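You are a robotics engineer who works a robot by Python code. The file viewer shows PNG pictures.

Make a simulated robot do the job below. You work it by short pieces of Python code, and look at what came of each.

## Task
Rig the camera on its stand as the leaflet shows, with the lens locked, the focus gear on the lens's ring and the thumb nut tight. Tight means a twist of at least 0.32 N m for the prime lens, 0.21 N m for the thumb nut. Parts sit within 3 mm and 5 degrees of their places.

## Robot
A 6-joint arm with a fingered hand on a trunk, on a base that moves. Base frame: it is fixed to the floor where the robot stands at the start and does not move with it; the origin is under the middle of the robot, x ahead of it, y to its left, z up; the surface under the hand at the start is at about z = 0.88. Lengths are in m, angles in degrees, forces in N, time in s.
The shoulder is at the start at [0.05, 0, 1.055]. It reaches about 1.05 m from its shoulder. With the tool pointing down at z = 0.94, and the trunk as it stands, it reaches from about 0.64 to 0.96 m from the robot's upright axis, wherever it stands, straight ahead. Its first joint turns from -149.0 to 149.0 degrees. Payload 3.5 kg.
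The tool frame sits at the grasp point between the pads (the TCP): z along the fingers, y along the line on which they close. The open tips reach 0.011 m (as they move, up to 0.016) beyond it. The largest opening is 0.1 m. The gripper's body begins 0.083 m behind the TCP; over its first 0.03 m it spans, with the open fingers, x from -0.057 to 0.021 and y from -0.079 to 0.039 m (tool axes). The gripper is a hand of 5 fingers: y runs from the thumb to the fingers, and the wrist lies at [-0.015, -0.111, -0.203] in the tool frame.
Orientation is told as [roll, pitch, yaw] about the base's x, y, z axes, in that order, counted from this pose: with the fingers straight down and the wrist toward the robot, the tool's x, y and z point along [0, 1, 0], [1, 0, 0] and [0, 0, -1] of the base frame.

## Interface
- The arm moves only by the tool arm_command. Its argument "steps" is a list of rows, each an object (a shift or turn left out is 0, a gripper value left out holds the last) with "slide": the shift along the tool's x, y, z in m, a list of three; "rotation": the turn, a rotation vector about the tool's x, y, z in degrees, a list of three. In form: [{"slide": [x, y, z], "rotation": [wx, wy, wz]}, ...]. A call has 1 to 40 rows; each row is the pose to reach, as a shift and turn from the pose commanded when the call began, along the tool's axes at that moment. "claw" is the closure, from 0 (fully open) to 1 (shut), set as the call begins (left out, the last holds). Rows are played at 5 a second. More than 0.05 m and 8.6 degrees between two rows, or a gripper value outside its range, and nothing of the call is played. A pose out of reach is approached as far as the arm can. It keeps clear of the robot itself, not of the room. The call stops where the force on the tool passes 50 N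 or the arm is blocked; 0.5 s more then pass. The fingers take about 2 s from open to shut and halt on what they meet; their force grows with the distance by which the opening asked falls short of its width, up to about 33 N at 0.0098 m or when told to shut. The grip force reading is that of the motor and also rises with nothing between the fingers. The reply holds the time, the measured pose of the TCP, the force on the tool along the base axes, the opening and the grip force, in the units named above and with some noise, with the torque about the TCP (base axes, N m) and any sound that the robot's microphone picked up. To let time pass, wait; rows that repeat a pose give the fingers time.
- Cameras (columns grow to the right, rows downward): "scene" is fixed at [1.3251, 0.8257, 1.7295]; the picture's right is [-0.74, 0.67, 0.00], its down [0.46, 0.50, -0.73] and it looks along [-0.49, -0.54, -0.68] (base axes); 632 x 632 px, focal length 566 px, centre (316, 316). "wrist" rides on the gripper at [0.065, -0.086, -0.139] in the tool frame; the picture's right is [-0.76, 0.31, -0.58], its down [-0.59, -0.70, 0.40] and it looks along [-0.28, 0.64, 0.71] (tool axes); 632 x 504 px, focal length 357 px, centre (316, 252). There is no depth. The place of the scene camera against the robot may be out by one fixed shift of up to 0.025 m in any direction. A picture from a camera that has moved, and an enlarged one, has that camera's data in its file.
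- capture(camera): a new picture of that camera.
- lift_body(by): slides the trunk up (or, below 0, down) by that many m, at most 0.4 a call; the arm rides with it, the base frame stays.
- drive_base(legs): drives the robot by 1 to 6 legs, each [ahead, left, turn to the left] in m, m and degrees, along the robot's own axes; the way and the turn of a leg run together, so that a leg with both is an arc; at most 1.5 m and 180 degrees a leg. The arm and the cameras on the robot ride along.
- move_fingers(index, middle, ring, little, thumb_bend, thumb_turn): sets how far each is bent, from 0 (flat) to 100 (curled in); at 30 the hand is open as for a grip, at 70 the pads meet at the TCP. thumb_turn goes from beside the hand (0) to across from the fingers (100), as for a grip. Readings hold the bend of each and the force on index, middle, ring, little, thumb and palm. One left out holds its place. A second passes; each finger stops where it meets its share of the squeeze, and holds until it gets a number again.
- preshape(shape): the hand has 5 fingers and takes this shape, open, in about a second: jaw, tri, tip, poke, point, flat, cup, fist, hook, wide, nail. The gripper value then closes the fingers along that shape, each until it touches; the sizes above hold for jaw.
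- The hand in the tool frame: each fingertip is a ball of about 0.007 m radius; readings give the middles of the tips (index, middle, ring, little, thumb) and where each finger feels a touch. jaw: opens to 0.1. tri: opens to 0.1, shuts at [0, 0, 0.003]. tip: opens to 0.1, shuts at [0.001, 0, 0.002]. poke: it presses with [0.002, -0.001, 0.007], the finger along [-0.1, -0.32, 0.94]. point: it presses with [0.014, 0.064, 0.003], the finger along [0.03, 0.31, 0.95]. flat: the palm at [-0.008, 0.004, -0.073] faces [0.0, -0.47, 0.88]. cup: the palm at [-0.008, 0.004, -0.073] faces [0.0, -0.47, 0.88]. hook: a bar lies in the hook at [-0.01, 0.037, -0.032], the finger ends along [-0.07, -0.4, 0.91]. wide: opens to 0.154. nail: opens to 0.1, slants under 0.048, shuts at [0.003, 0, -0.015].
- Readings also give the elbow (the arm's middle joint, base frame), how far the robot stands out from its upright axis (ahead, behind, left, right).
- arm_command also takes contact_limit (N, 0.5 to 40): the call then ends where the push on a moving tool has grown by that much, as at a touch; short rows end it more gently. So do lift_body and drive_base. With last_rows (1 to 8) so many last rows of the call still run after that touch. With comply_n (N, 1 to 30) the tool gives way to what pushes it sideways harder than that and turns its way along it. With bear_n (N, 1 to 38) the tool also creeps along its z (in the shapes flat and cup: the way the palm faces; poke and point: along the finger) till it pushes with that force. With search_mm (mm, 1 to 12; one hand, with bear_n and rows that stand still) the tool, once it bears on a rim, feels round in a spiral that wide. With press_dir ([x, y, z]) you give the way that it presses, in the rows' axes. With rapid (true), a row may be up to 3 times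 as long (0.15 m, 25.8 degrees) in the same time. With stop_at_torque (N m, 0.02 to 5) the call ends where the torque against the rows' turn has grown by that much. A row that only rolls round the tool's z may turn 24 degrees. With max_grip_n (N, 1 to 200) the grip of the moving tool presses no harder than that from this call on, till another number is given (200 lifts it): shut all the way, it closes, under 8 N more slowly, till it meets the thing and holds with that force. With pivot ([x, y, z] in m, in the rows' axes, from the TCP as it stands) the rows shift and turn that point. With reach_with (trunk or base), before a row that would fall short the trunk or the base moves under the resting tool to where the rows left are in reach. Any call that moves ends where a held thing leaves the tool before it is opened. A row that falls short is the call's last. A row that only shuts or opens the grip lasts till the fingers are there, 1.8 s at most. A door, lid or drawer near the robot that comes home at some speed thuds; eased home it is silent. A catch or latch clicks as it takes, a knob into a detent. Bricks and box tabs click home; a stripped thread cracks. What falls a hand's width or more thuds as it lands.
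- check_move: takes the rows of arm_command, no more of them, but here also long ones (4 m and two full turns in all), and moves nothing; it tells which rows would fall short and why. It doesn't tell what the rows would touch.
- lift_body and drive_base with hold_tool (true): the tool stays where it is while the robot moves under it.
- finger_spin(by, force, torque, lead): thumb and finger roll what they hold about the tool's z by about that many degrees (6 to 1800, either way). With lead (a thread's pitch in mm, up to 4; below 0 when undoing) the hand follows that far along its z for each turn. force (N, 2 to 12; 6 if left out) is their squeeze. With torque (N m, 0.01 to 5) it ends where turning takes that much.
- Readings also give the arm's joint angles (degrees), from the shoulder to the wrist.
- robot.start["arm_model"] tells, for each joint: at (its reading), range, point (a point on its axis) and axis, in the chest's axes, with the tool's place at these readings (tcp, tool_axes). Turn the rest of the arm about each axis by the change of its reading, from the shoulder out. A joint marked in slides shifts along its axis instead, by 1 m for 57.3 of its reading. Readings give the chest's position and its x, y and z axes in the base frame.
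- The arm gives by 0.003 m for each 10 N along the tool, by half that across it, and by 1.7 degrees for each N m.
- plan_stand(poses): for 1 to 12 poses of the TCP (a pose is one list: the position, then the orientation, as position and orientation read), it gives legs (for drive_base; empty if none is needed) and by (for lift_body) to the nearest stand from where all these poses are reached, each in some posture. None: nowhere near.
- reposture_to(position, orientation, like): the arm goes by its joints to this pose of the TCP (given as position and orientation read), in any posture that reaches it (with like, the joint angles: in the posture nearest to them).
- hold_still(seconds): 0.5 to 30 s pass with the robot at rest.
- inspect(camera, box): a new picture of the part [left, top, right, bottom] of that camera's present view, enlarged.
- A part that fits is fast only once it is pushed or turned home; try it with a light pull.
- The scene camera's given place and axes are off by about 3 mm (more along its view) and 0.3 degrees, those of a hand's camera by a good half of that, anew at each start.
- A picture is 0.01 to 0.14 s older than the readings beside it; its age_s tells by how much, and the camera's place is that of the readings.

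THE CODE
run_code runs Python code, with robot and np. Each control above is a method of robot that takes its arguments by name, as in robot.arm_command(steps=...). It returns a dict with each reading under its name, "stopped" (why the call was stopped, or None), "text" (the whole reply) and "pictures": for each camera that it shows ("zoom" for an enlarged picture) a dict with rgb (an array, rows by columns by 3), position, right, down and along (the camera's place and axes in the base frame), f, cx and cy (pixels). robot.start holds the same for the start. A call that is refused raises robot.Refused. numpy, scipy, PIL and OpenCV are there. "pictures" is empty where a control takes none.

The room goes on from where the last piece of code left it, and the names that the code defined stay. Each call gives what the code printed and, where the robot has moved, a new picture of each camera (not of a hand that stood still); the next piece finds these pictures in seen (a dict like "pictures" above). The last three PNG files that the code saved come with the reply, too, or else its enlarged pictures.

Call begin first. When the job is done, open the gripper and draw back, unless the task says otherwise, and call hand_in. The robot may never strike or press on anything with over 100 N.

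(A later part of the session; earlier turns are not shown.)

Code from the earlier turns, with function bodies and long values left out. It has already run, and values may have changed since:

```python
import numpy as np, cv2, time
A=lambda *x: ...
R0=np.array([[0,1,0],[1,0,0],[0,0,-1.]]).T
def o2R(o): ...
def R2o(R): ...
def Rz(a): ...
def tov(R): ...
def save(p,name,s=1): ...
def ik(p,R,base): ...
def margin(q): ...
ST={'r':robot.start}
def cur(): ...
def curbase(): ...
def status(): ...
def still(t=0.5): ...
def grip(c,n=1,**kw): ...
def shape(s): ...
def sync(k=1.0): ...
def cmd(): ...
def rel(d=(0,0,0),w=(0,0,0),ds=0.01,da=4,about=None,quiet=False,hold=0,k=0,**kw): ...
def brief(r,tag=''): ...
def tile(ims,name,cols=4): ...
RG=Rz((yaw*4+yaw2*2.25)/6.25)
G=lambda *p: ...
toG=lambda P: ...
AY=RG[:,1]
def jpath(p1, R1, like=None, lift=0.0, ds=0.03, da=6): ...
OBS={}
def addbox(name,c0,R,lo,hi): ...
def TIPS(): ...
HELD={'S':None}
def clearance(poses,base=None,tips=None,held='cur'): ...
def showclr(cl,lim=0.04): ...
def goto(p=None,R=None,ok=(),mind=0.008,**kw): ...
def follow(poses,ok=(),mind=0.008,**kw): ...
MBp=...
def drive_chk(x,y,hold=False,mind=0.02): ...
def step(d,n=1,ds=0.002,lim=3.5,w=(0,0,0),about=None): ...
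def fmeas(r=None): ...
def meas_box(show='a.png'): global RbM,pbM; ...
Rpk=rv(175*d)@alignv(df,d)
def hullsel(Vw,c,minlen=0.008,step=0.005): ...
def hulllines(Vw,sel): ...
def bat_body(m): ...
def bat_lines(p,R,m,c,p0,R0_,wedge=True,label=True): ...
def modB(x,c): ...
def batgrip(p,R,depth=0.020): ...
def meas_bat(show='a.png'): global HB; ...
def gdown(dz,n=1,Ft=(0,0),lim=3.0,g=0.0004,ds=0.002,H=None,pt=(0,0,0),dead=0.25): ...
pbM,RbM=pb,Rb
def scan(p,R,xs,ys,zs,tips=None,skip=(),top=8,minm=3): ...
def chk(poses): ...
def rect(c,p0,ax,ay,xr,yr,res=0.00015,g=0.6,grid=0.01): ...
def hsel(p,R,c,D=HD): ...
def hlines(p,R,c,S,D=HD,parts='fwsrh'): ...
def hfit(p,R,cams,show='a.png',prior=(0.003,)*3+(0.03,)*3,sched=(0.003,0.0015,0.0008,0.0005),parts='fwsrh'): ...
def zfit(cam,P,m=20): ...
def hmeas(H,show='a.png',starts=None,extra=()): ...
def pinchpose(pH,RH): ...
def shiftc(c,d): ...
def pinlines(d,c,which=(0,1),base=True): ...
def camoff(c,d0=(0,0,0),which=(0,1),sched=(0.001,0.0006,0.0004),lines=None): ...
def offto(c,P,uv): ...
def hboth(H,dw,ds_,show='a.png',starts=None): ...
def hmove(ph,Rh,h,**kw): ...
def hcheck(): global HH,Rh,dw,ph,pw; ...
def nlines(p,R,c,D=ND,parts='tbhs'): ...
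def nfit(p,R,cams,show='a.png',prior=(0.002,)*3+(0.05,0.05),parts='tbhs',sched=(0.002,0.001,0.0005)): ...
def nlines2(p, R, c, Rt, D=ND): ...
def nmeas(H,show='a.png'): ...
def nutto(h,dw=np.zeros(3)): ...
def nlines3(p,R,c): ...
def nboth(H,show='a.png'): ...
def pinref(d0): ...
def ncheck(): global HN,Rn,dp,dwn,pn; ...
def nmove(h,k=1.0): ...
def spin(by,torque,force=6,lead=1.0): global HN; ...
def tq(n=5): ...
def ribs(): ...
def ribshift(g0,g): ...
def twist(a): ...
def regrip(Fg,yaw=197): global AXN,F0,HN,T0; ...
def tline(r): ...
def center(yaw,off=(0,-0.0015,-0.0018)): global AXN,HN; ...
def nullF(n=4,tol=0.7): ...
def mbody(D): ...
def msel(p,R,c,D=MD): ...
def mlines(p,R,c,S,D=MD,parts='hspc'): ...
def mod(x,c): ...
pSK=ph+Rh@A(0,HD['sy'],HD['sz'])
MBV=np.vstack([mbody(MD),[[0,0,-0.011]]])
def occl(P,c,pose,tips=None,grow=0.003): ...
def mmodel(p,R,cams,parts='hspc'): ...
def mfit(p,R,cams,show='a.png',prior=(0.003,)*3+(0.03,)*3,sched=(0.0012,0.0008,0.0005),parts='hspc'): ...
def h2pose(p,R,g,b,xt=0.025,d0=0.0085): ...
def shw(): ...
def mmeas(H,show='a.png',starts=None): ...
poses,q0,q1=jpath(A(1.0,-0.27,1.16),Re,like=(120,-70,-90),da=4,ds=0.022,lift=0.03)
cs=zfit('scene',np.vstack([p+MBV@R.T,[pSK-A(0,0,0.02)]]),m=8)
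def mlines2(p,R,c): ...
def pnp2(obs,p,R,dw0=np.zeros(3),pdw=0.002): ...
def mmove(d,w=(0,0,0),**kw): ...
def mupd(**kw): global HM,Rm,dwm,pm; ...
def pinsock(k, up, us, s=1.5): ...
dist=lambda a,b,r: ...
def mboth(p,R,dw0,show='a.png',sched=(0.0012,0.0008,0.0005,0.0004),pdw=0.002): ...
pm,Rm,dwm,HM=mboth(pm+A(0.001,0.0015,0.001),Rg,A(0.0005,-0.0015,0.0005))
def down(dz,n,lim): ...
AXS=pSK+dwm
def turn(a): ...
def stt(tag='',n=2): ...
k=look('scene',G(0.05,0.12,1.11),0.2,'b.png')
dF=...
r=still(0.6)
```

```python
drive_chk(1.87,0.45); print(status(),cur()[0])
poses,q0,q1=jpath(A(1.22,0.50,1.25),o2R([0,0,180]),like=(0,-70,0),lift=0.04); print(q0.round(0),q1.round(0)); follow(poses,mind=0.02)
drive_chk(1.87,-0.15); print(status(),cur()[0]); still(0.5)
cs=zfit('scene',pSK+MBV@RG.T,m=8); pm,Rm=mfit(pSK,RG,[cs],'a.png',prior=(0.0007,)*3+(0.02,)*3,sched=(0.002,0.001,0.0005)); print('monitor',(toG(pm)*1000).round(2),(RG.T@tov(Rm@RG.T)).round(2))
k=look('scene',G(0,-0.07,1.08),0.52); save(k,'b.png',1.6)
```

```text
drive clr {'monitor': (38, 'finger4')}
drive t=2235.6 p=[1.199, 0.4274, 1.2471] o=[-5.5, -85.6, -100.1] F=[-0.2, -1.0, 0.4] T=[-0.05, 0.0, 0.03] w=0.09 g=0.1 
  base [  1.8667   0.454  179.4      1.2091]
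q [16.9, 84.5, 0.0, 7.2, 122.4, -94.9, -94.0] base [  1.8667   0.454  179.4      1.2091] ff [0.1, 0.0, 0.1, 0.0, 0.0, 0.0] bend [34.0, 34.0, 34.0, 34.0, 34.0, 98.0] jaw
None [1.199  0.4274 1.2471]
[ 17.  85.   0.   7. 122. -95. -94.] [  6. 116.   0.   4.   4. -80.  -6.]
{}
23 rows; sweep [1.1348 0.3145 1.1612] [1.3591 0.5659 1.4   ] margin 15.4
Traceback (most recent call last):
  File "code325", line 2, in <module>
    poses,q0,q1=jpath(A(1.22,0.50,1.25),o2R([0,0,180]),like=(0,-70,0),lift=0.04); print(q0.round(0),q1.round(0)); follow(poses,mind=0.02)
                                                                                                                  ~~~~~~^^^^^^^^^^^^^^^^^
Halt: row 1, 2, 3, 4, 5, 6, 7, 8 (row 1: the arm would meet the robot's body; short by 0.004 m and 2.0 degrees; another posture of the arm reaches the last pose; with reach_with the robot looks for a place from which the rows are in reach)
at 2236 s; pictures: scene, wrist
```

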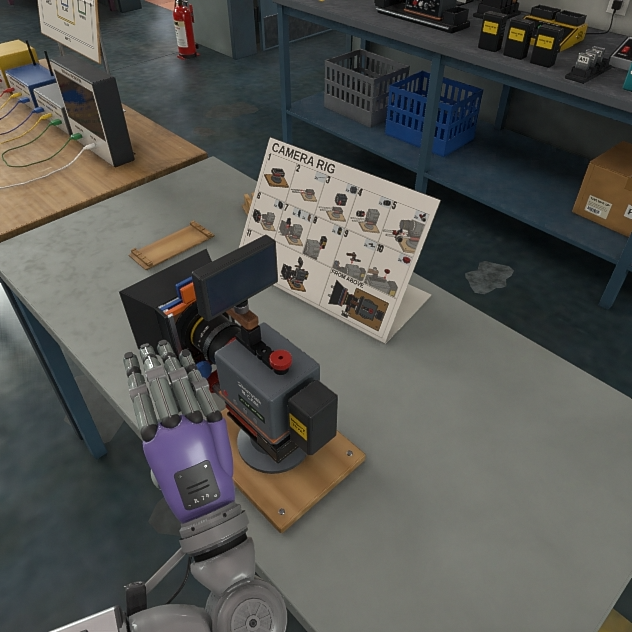

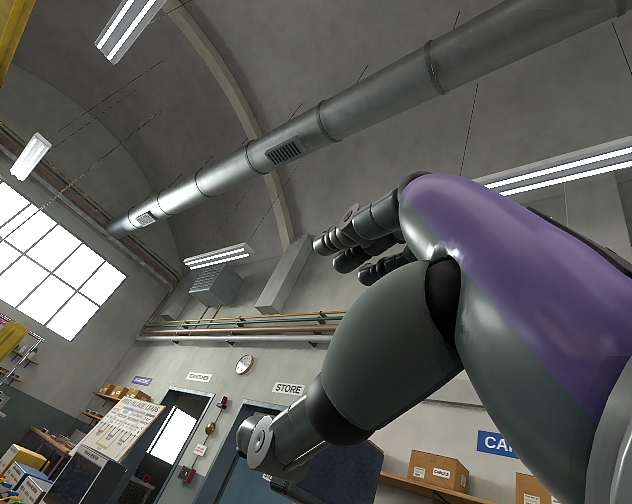

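```python
p,R=cmd(); goto(p+A(-0.02,0.0,0.06),Rz(-18)@R,mind=0.03); print(status())
poses,q0,q1=jpath(A(1.22,0.50,1.27),o2R([0,0,180]),like=(0,-70,0),lift=0.02); print(q0.round(0),q1.round(0)); follow(poses,mind=0.02)
drive_chk(1.87,-0.15); print(status(),cur()[0]); still(0.5)
cs=zfit('scene',pSK+MBV@RG.T,m=8); pm,Rm=mfit(pSK,RG,[cs],'a.png',prior=(0.0007,)*3+(0.02,)*3,sched=(0.002,0.001,0.0005)); print('monitor',(toG(pm)*1000).round(2),(RG.T@tov(Rm@RG.T)).round(2))
k=look('scene',G(0,-0.07,1.08),0.52); save(k,'b.png',1.6)
```

```text
goto t=2237.2 p=[1.1809, 0.4265, 1.3078] o=[-4.3, -85.4, -119.2] F=[0.1, -0.1, 0.3] T=[0.02, 0.01, 0.04] w=0.09 g=0.1 
q [16.0, 90.3, 0.0, 4.3, 123.5, -75.7, -99.4] base [  1.8665   0.454  179.4      1.211 ] ff [0.0, 0.0, 0.0, 0.0, 0.0, 0.0] bend [34.0, 34.0, 34.0, 34.0, 34.0, 98.0] jaw
None
[  16.   90.    0.    4.  124.  -76. -100.] [  7. 118.   0.   4.   4. -81.  -6.]
{}
22 rows; sweep [1.1238 0.3119 1.1971] [1.3708 0.5646 1.42  ] margin 14.3
follow t=2242.1 p=[1.2215, 0.4991, 1.2695] o=[0.3, -0.2, 179.9] F=[0.6, -0.6, 0.1] T=[0.0, -0.03, -0.02] w=0.09 g=0.0 
  drive clr {}
drive t=2245.8 p=[1.2229, -0.1008, 1.2694] o=[0.2, -0.2, 179.6] F=[-0.7, 0.1, -0.7] T=[-0.01, 0.01, 0.0] w=0.09 g=0.1 
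  base [  1.8702  -0.1503 179.3      1.2095]
q [6.8, 118.2, 0.0, 4.2, 4.7, -81.3, -6.4] base [  1.8702  -0.1503 179.3      1.2095] ff [0.1, 0.0, 0.0, 0.0, 0.1, 0.0] bend [34.0, 34.0, 34.0, 34.0, 34.0, 98.0] jaw
None [ 1.2229 -0.1008  1.2694]
efit: 118/135 pts, inliers 98, median 0.13 mm
monitor [  -0.34  -54.3  1179.8 ] [ 0.68 -0.27 -0.66]
at 2246 s; pictures: scene, wrist, a.png, b.png
```

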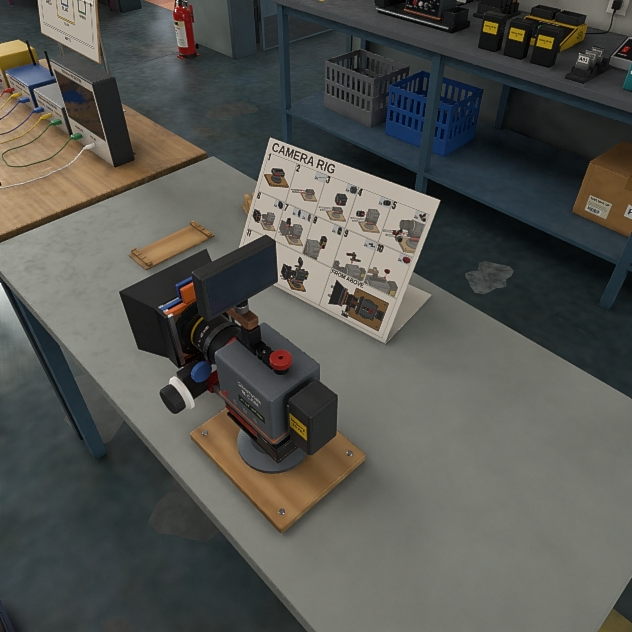

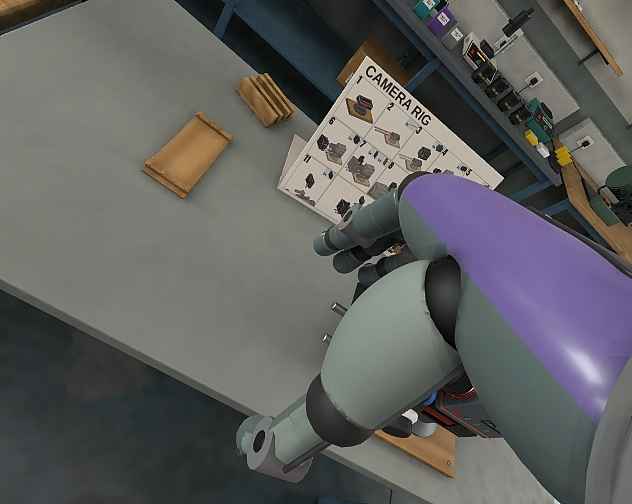

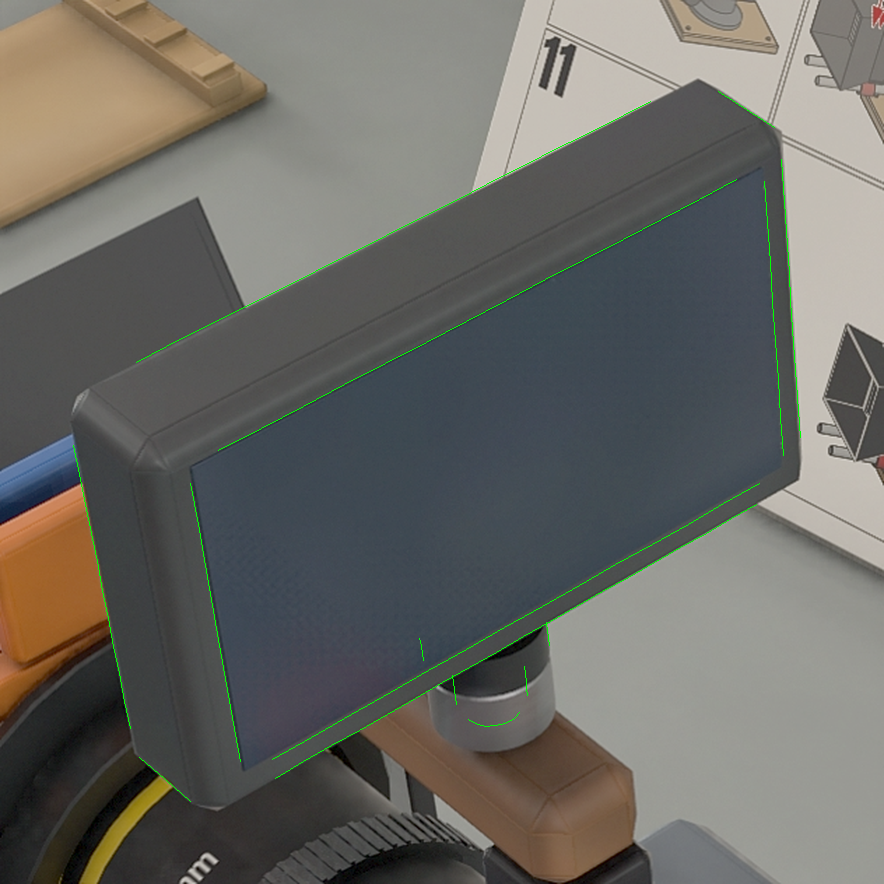

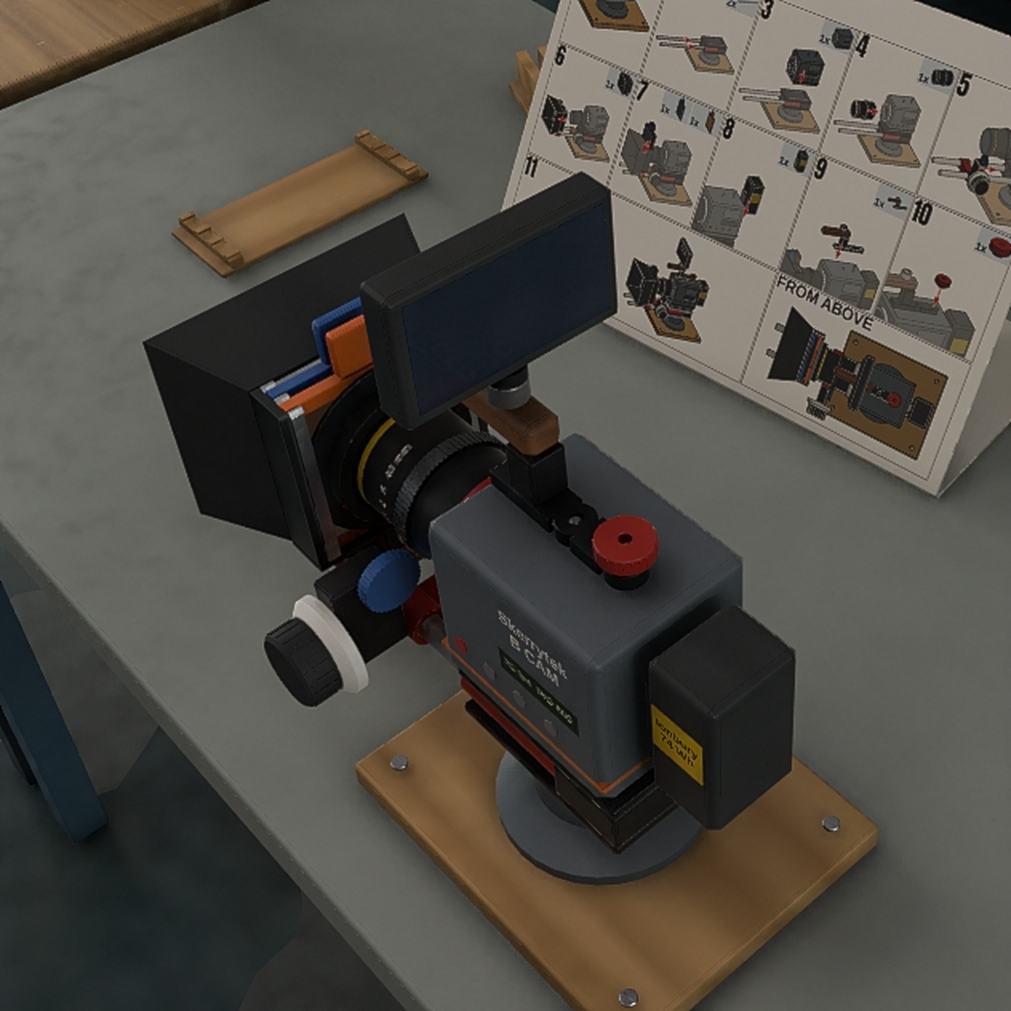

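```python
import inspect as _i
print(status() if callable(status) else None)
p=robot.capture(camera='scene')
from PIL import Image
Image.fromarray(p['pictures']['scene']['rgb']).save('/tmp/sc.png')
```

```text
q [6.8, 118.2, 0.0, 4.2, 4.7, -81.3, -6.5] base [  1.8702  -0.1501 179.3      1.2095] ff [0.0, 0.1, 0.1, 0.1, 0.1, 0.1] bend [34.0, 34.0, 34.0, 34.0, 34.0, 98.0] jaw
None
at 2246 s; pictures: sc.png
```

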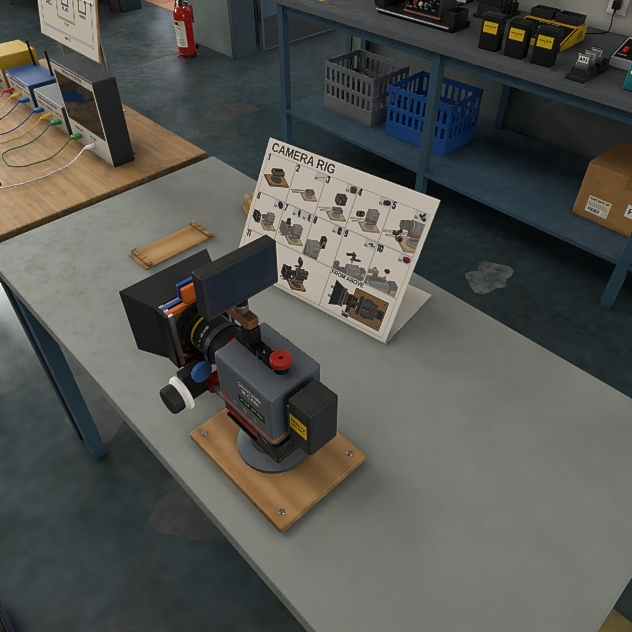

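```python
pb_keep=(pbM.copy(),RbM.copy())
for k in range(3):
    p_,R_=meas_box('a.png')
r=robot.inspect(camera='scene',box=[110,220,370,480])
Image.fromarray(r['pictures']['zoom']['rgb']).save('b.png')
r=robot.inspect(camera='scene',box=[262,225,402,345])
Image.fromarray(r['pictures']['zoom']['rgb']).save('c.png')
print(toG(pbM), tov(RG.T@RbM))
```

```text
box 64 87 G [   0.4 -172.9 1052.1] rot [ 1.44  0.3  -1.07] clamp [  -0.3 -183.8  966.8]
  box 64 87 G [   0.4 -173.  1052.1] rot [ 1.44  0.3  -1.07] clamp [  -0.3 -183.8  966.8]
  box 64 87 G [   0.4 -172.9 1052.1] rot [ 1.44  0.31 -1.07] clamp [  -0.3 -183.8  966.8]
[ 0.0007 -0.1714  1.0527] [ 1.4866  0.3367 -1.1104]
at 2246 s; pictures: a.png, b.png, c.png
```

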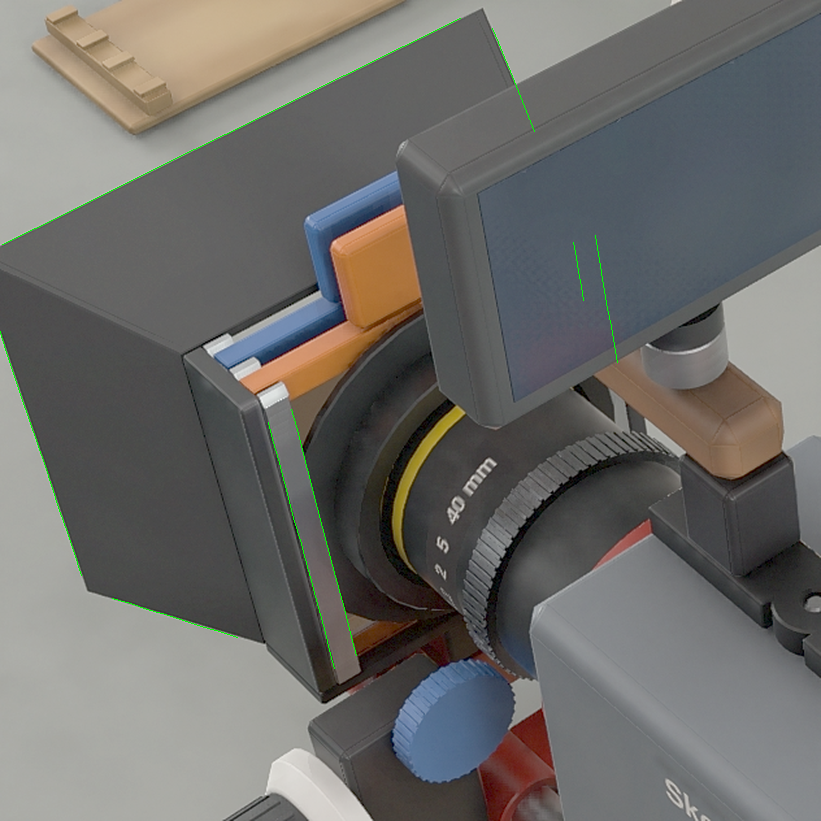

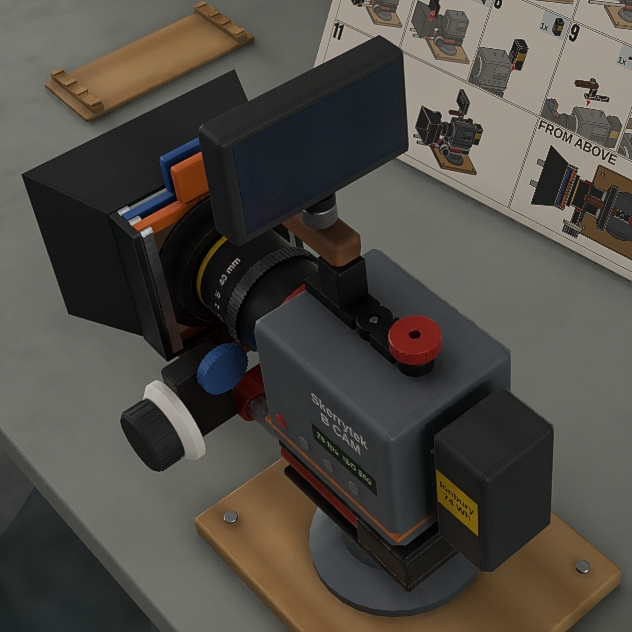

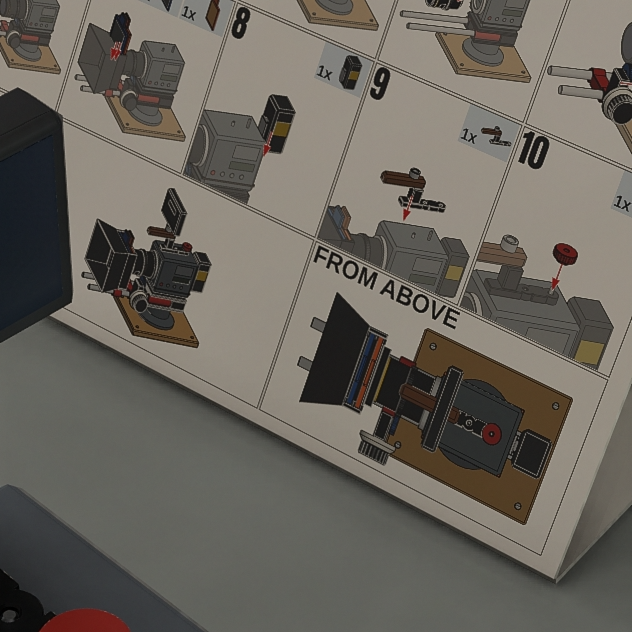

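```python
import linecache
ks=[k for k in linecache.cache.keys() if not k.startswith('/usr') and not k.endswith('.py')]
print(len(ks), ks[:5], ks[-5:])
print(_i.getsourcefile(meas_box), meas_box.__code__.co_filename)
hits=[]
for k in linecache.cache:
    v=linecache.cache[k]
    if len(v)>=3 and isinstance(v[2],list):
        s=''.join(v[2])
        if 'Rpk' in s: hits.append((k,len(s)))
print(hits)
for o in (OBS.items() if isinstance(OBS,dict) else OBS): print(o if not isinstance(o,tuple) else o[0])
```

```text
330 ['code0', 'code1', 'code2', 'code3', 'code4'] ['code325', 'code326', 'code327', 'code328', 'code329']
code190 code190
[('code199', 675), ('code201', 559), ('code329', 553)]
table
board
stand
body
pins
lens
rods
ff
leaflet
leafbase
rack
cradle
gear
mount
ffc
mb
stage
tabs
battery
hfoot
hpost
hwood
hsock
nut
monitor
at 2246 s; pictures: none, as the robot has not moved
```

```python
pb,Rb=meas_box(None); pbM,RbM=pb,Rb
drive_chk(1.72,0.0)
shape('poke'); status()
tipc=TIPS()[0]; print(tipc, R2o(Rpk))
edge=pbM+RbM@A(0,MBp['yh'],-0.0655)+A(0,0,-0.0005); print(toG(edge))
ppk=edge-AY*0.007-Rpk@tipc
print(max(ik(ppk,Rpk,curbase()),key=margin).round(0),showclr(clearance([(ppk,Rpk)]),0.06))
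p1=ppk-AY*0.06+A(0,0,0.10)
poses,q0,q1=jpath(p1,Rpk); print(q0.round(0),q1.round(0),showclr(clearance(poses),0.08))
```

```text
box 64 87 G [   0.4 -172.9 1052.1] rot [ 1.44  0.3  -1.07] clamp [  -0.3 -183.8  966.8]
  drive clr {}
drive t=2248.2 p=[1.0725, 0.0489, 1.2696] o=[0.2, -0.1, 179.6] F=[-0.5, 0.6, 0.3] T=[0.01, 0.02, -0.02] w=0.09 g=0.0 
  base [  1.7189  -0.0007 178.9      1.2107]
q [6.8, 118.2, 0.0, 4.2, 4.7, -81.3, -6.4] base [  1.7191  -0.0009 178.9      1.2107] ff [0.0, 0.1, 0.0, 0.0, 0.0, 0.0] bend [72.0, 86.0, 91.0, 91.0, 100.0, 94.0] poke
[0.0028 0.0047 0.0013] [-29.4961 -49.6596 147.0363]
[-0.0017 -0.2681  0.9837]
[-12.  70.   0.   5. -99. -68.  93.] {'mb': (-1, 'finger0'), 'rods': (0, 'finger0')}
[  6. 118.   0.   4.   4. -81.  -6.] [-18.  80.   0.   4. -94. -73.  82.] {'mb': (3, 'finger0'), 'stage': (69, 'finger0')}
at 2250 s; pictures: scene, wrist, 3383_zoom.png
```

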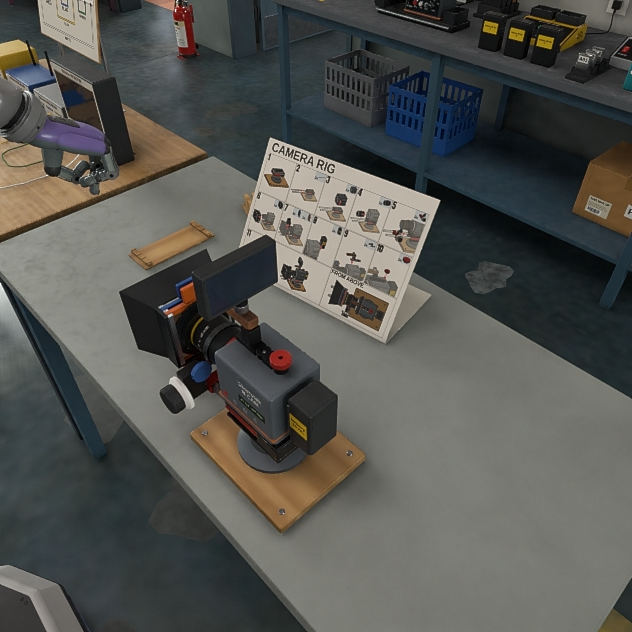

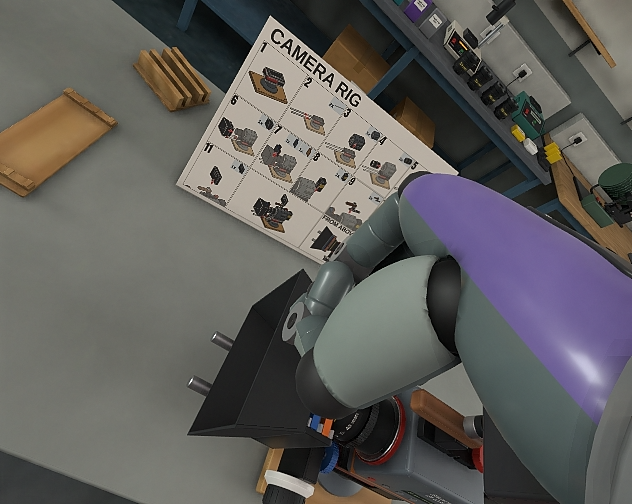

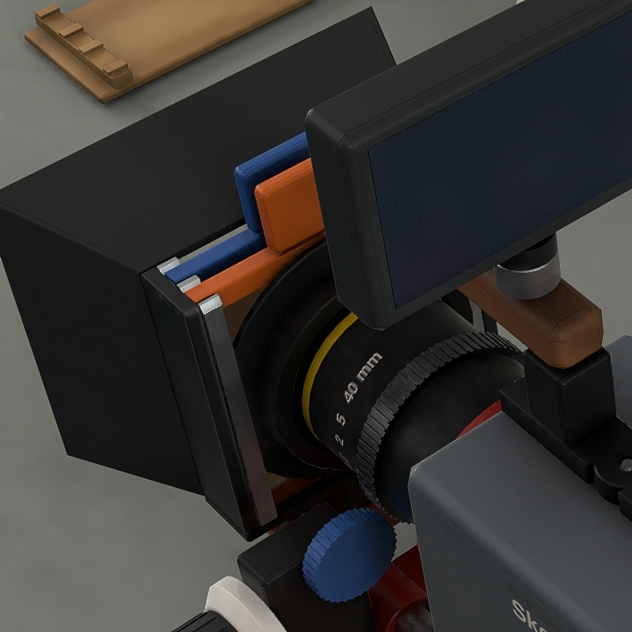

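```python
goto(A(1.02,-0.04,1.25),quiet=True)
p1=ppk-AY*0.09+A(0,0,0.10)
poses,q0,q1=jpath(p1,Rpk); print(showclr(clearance(poses),0.08))
follow(poses,mind=0.02)
ppk2=ppk+A(0,0,0.0037)
goto(ppk2-AY*0.035,Rpk,ok=('rods',),ds=0.015); goto(ppk2-AY*0.012,Rpk,ok=('rods',),ds=0.006,contact_limit=2,mind=0.003); still(0.5)
cw=look('wrist',edge,0.1); 
draw(bright(cw,0.5),'a.png',[pbM+A([(-0.085,MBp['yh'],-0.066),(0.085,MBp['yh'],-0.066)])@RbM.T,circle(cur()[0]+cur()[1]@tipc,cw['position']-edge,0.007)],[edge],s=1.4);
print(toG(cur()[0]+cur()[1]@tipc))
```

```text
{'mb': (60, 'finger0')}
{}
16 rows; sweep [ 0.9529 -0.1949  1.016 ] [1.1398 0.1109 1.3889] margin 14.7
follow t=2255.0 p=[1.0168, -0.0013, 1.0827] o=[-29.5, -49.8, 147.2] F=[-0.5, 0.7, -0.3] T=[0.0, -0.05, 0.02] w=0.0 g=0.0 
goto t=2257.3 p=[1.014, 0.0567, 0.9838] o=[-29.5, -49.8, 147.1] F=[-0.8, -0.3, 0.0] T=[0.01, -0.01, 0.02] w=0.0 g=0.0 
goto t=2258.9 p=[1.0138, 0.0797, 0.9863] o=[-29.5, -49.8, 147.1] F=[-0.6, 0.0, 0.2] T=[-0.01, 0.01, -0.01] w=0.0 g=0.0 
[-0.0023 -0.2868  0.9883]
at 2259 s; pictures: scene, wrist, a.png
```

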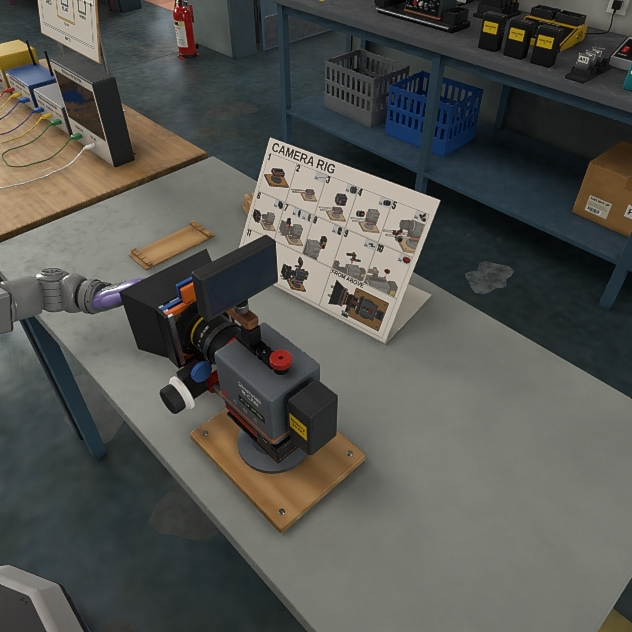

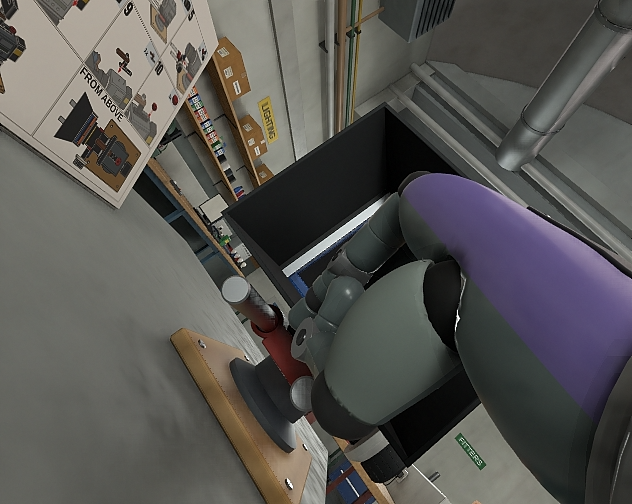

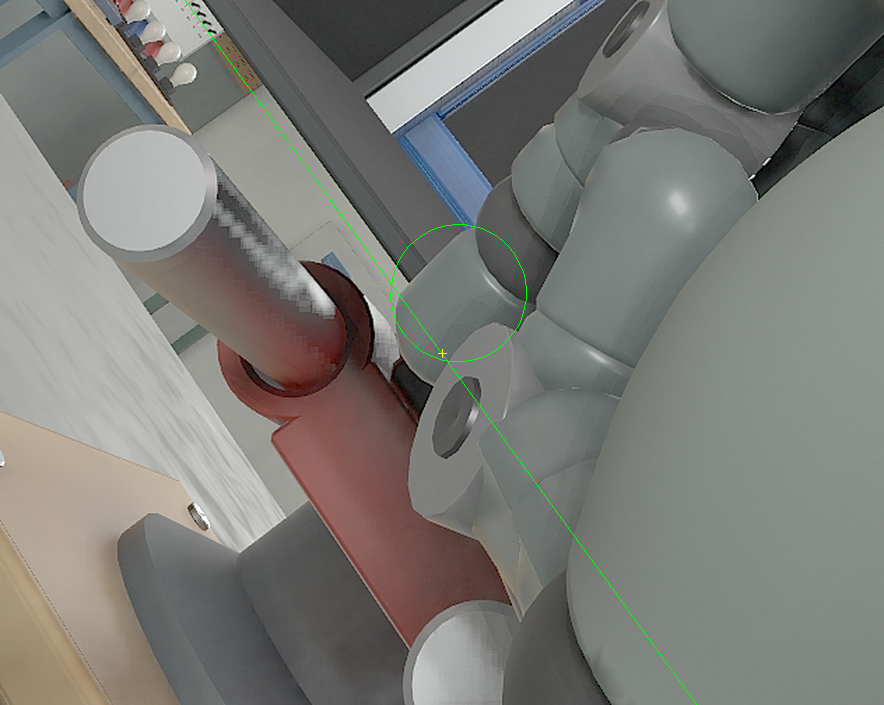

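```python
r=still(1); F0=A(r['mean force'])
step((0,0.003,0),3,lim=0.8)
for i in range(9):
    ok=step((0,0.001,0),1,lim=4.0)
    F=fmeas()-RG.T@F0
    if abs(F[1])>0.7: pb,Rb=meas_box(None)
    if not ok: break
brief(ST['r']); pb,Rb=meas_box()
```

```text
G [   2.7 -284.9  984. ] dF [ 0.2 -0.2 -0. ] T [0.02 0.01 0.02]  []
  G [   4.6 -282.1  985.7] dF [ 0.5 -0.4  0.2] T [ 0.01  0.02 -0.01]  []
  G [   3.7 -278.9  985.8] dF [0.4 0.2 0.1] T [-0.01  0.02 -0.02]  []
  G [   4.1 -278.1  985.1] dF [ 0.4 -0.2  0.2] T [-0.01  0.01 -0.02]  []
  G [   3.6 -277.4  985. ] dF [ 0.4 -0.9  0.1] T [-0.01 -0.01 -0.03]  []
  box 66 87 G [   0.3 -173.  1052. ] rot [ 1.43  0.25 -1.08] clamp [  -0.3 -183.8  966.7]
  G [   3.  -276.8  985.3] dF [-0.3 -2.4  0.3] T [ 0.    0.   -0.02]  []
  box 67 87 G [   0.2 -173.  1052. ] rot [ 1.51  0.25 -1.  ] clamp [  -0.3 -183.8  966.7]
  G [   2.1 -275.7  984.9] dF [ 0.2 -2.2 -0.4] T [ 0.02 -0.01  0.04]  []
  box 68 87 G [   0.2 -172.9 1052. ] rot [ 1.5   0.22 -1.05] clamp [  -0.3 -183.6  966.7]
  G [   4.6 -274.9  985.2] dF [-0.7 -3.6 -1.1] T [-0.   -0.02  0.01]  []
  box 66 87 G [   0.2 -172.1 1052. ] rot [ 1.52  0.3  -0.7 ] clamp [  -0.4 -182.8  966.7]
  G [   3.2 -273.3  985.3] dF [ 0.3 -4.5 -1.5] T [0.01 0.03 0.01]  []
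  box 66 87 G [  -0.  -172.2 1052.1] rot [ 1.77  0.25 -0.59] clamp [  -0.5 -182.6  966.7]
 t=2271.0 p=[1.0138, 0.0942, 0.9853] o=[-29.5, -49.8, 147.1] F=[0.22, -4.24, -1.64] T=[0.01, 0.03, 0.01] w=0.0 g=0.1 touch: [[-0.0018, 0.0038, 0.0071], -, -, -, -]
  box 66 87 G [  -0.  -172.2 1052.1] rot [ 1.76  0.25 -0.59] clamp [  -0.5 -182.5  966.7]
at 2271 s; pictures: scene, wrist, a.png
```

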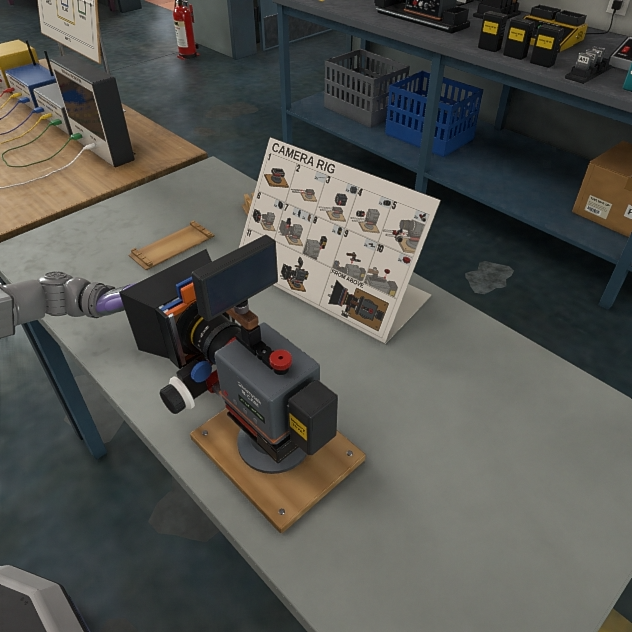

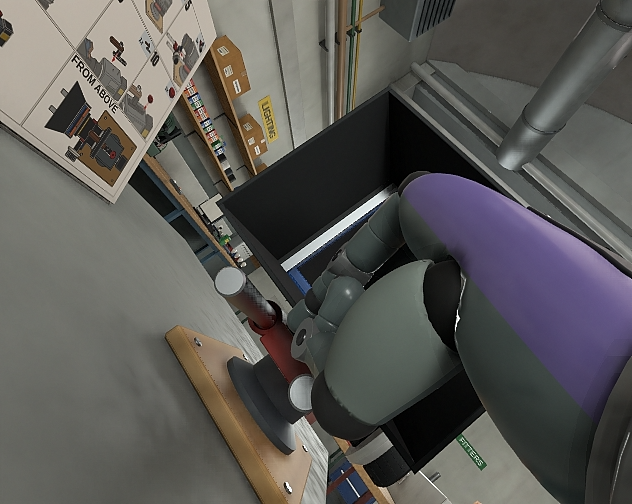

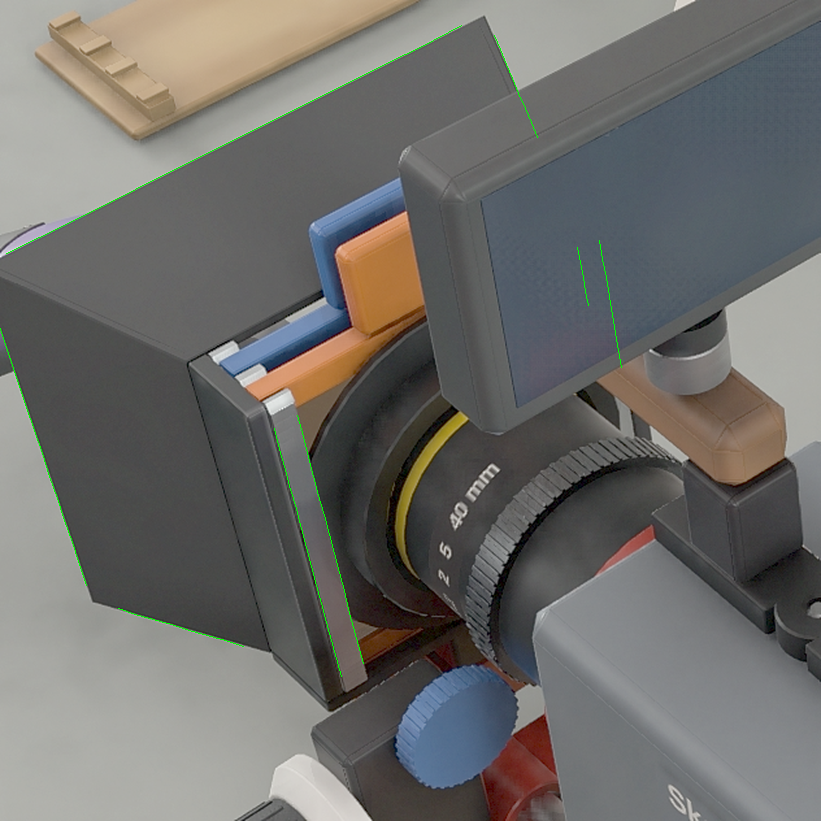

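```python
step((0,-0.003,0),2,lim=9); rel(-AY*0.02,quiet=True); still(0.5)
pb,Rb=meas_box(None); pbM,RbM=pb,Rb
top=pbM+RbM@A(0,MBp['yh'],0.066)
p=top-AY*0.03-Rpk@tipc
print(toG(top),showclr(clearance([(p,Rpk),(p+AY*0.023,Rpk)]),0.03))
goto(p,Rpk,ok=('rods',),ds=0.015); goto(p+AY*0.013,Rpk,ds=0.005,mind=0.004); still(0.5)
cw=look('wrist',top,0.1); cs=look('scene',top,0.1); tipw=cur()[0]+cur()[1]@tipc
L=[pbM+A([(-0.085,MBp['yh'],0.066),(0.085,MBp['yh'],0.066)])@RbM.T]
tile([draw(bright(c,0.5),None,L+[circle(tipw,c['position']-tipw,0.007)],[top]) for c in(cw,cs)],'a.png',2)
print(toG(tipw))
```

```text
G [   3.4 -275.9  984.7] dF [ 0.4 -2.4 -0.8] T [-0.01 -0.02 -0.01]  []
  G [   2.2 -278.4  984.1] dF [ 0.3 -0.1  0. ] T [0.02 0.02 0.03]  []
  box 63 87 G [  -0.  -172.4 1052.1] rot [ 1.95  0.15 -0.75] clamp [  -0.4 -182.5  966.7]
[-0.0011 -0.2715  1.1148] {'mb': (2, 'finger0')}
goto t=2278.1 p=[1.0163, 0.0655, 1.1128] o=[-29.5, -49.6, 147.2] F=[-0.4, 0.0, 1.7] T=[0.02, -0.01, -0.03] w=0.0 g=0.0 
goto t=2279.4 p=[1.0138, 0.0777, 1.112] o=[-29.5, -49.6, 147.2] F=[-0.7, 1.0, -0.4] T=[-0.01, 0.0, -0.01] w=0.0 g=0.1 
[-0.0022 -0.2888  1.1141]
at 2280 s; pictures: scene, wrist, a.png
```

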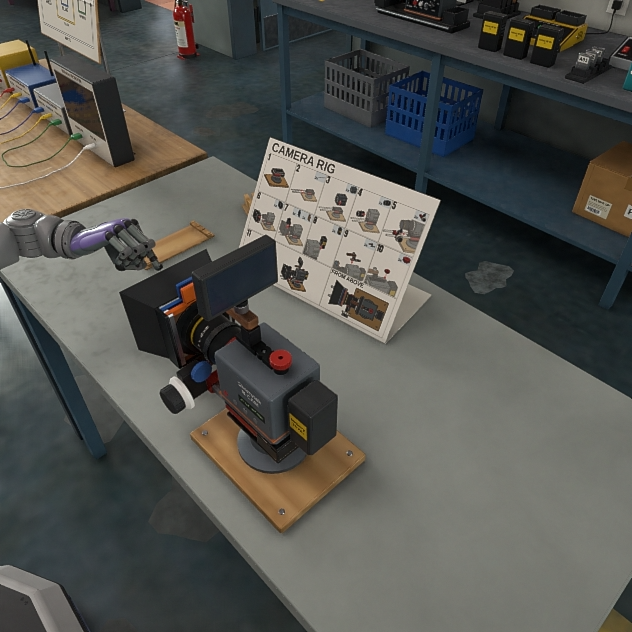

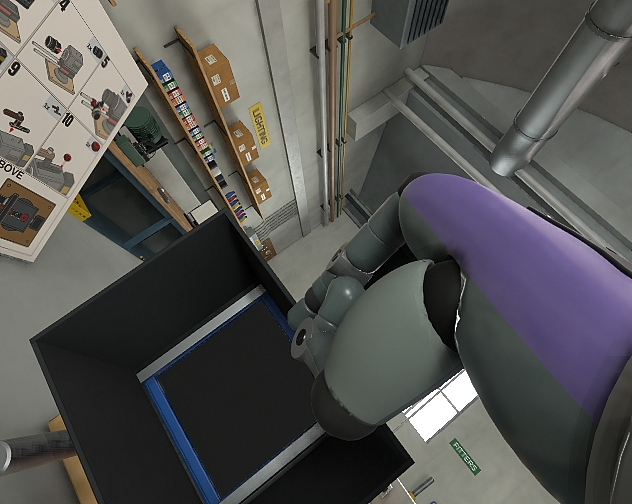

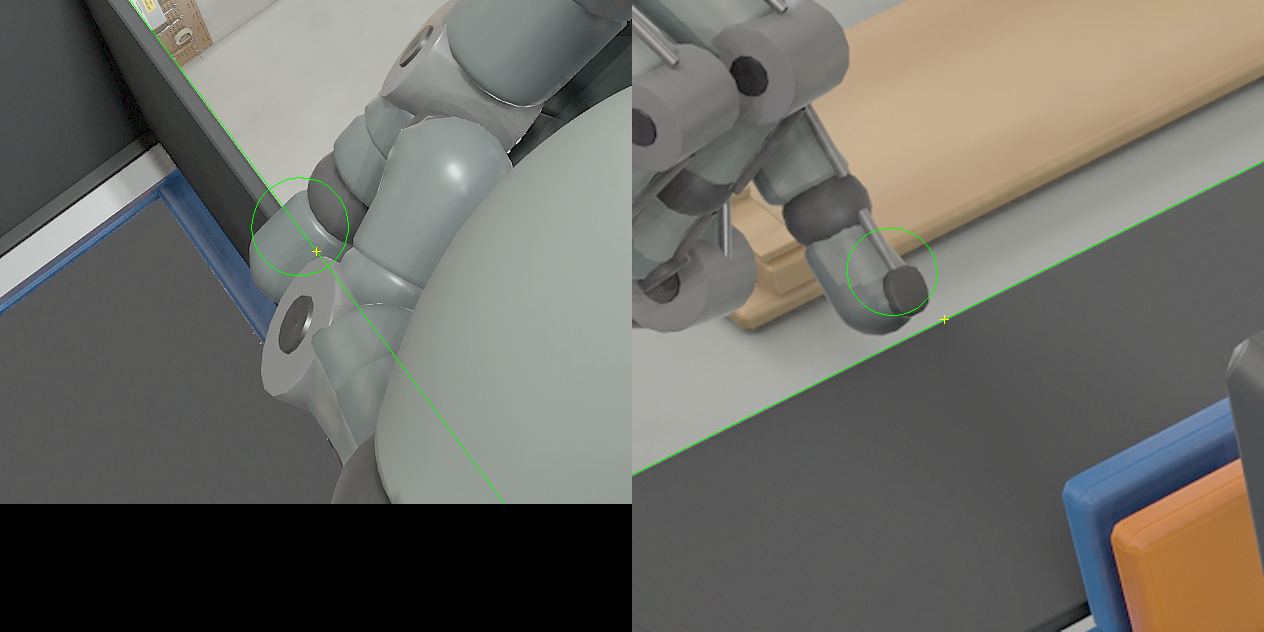

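```python
r=still(1); F0=A(r['mean force'])
step((0,0.0025,0),3,lim=0.7)
for i in range(10):
    ok=step((0,0.0008,0),1,lim=4.0)
    F=fmeas()-RG.T@F0
    if np.linalg.norm(F)>0.6:
        pb,Rb=meas_box(None)
        if tov(RG.T@Rb)[0]<1.3: break
    if not ok: break
brief(ST['r'])
step((0,-0.002,0),3,lim=9); still(1); pb,Rb=meas_box()
```

```text
G [   3.6 -287.  1112.4] dF [-0.3  0.3 -0.1] T [0.   0.   0.01]  []
  G [   4.6 -284.3 1112.7] dF [-0.4  0.5  0.1] T [ 0.03 -0.02  0.01]  []
  G [   4.7 -282.1 1111.4] dF [-0.2  0.6 -0.1] T [-0.02 -0.02  0.  ]  []
  G [   4.5 -280.6 1112.7] dF [-0.1  0.2 -0.2] T [-0.02  0.    0.02]  []
  G [   4.3 -280.1 1112.3] dF [0.2 0.1 0.3] T [-0.02  0.   -0.02]  []
  G [   3.  -279.  1112.4] dF [-0.1 -0.2 -0. ] T [0.01 0.01 0.  ]  []
  G [   3.7 -278.6 1112.6] dF [-0.1 -0.9 -0.5] T [ 0.03 -0.    0.02]  []
  box 66 87 G [   0.  -172.1 1052. ] rot [ 1.56  0.25 -0.69] clamp [  -0.5 -182.8  966.6]
  G [   3.4 -278.1 1113. ] dF [ 0.  -1.6 -0.5] T [ 0.04 -0.03  0.02]  []
  box 65 87 G [   0.2 -172.1 1051.9] rot [ 1.34  0.26 -0.89] clamp [  -0.4 -183.1  966.6]
  G [   3.6 -277.8 1112.3] dF [-0.3 -2.2 -0.4] T [ 0.03 -0.02 -0.05]  []
  box 64 87 G [   0.3 -172.  1051.9] rot [ 1.    0.28 -1.12] clamp [  -0.4 -183.6  966.6]
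 t=2291.6 p=[1.0143, 0.0897, 1.1123] o=[-29.5, -49.7, 147.2] F=[-0.03, -2.45, -0.49] T=[0.03, -0.02, -0.05] w=0.0 g=0.0 touch: [[-0.0037, 0.0052, 0.0053], -, -, -, -]
  G [   2.7 -278.3 1111.8] dF [-0.  -0.7 -0.7] T [-0.04  0.02  0.03]  []
  G [   3.5 -280.  1113.2] dF [-0.2 -0.1 -0.1] T [ 0.03 -0.    0.01]  []
  G [   1.9 -283.  1112.4] dF [-0.   0.3  0.2] T [-0.   -0.04  0.01]  []
  box 65 87 G [   0.3 -172.1 1051.9] rot [ 1.19  0.29 -1.12] clamp [  -0.4 -183.4  966.6]
at 2296 s; pictures: scene, wrist, a.png
```

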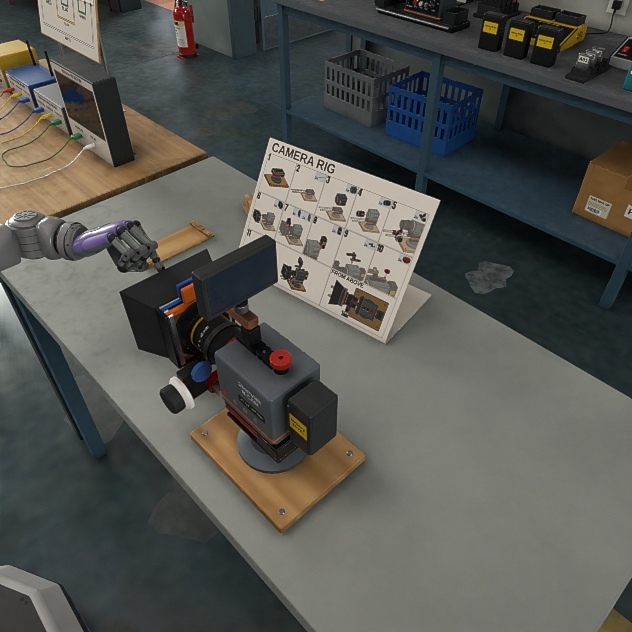

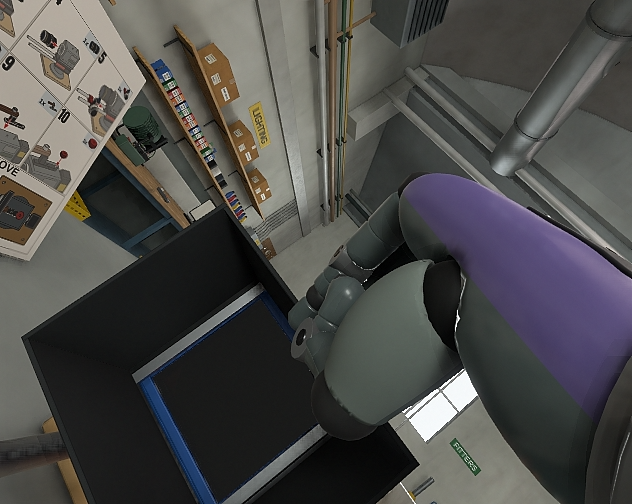

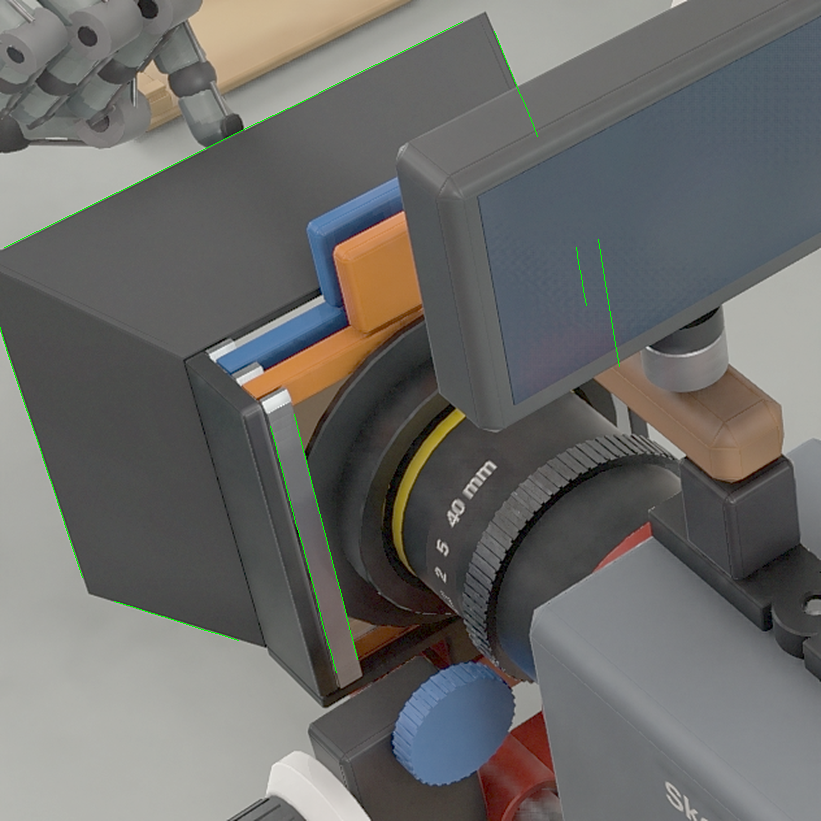

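```python
pbM,RbM=pb,Rb
rel(-AY*0.05,quiet=True); rel((0,-0.03,0.07),quiet=True)
poses,q0,q1=jpath(A(1.02,-0.08,1.25),Rz(180)@R0); follow(poses,mind=0.02); shape('jaw')
meas_box(None)
still(20)
meas_box(None)
```

```text
{}
15 rows; sweep [ 0.9521 -0.1893  1.1146] [1.1353 0.0919 1.4   ] margin 16.6
follow t=2303.6 p=[1.0197, -0.0784, 1.2509] o=[-0.1, 0.2, 180.0] F=[0.2, 0.2, -0.4] T=[-0.02, -0.01, -0.02] w=0.0 g=0.0 
  box 64 87 G [   0.3 -172.2 1051.8] rot [ 1.16  0.3  -1.13] clamp [  -0.4 -183.4  966.6]
  box 64 87 G [   0.3 -172.2 1051.8] rot [ 1.15  0.29 -1.12] clamp [  -0.4 -183.5  966.6]
at 2325 s; pictures: scene, wrist, 3467_zoom.png, 3470_zoom.png
```

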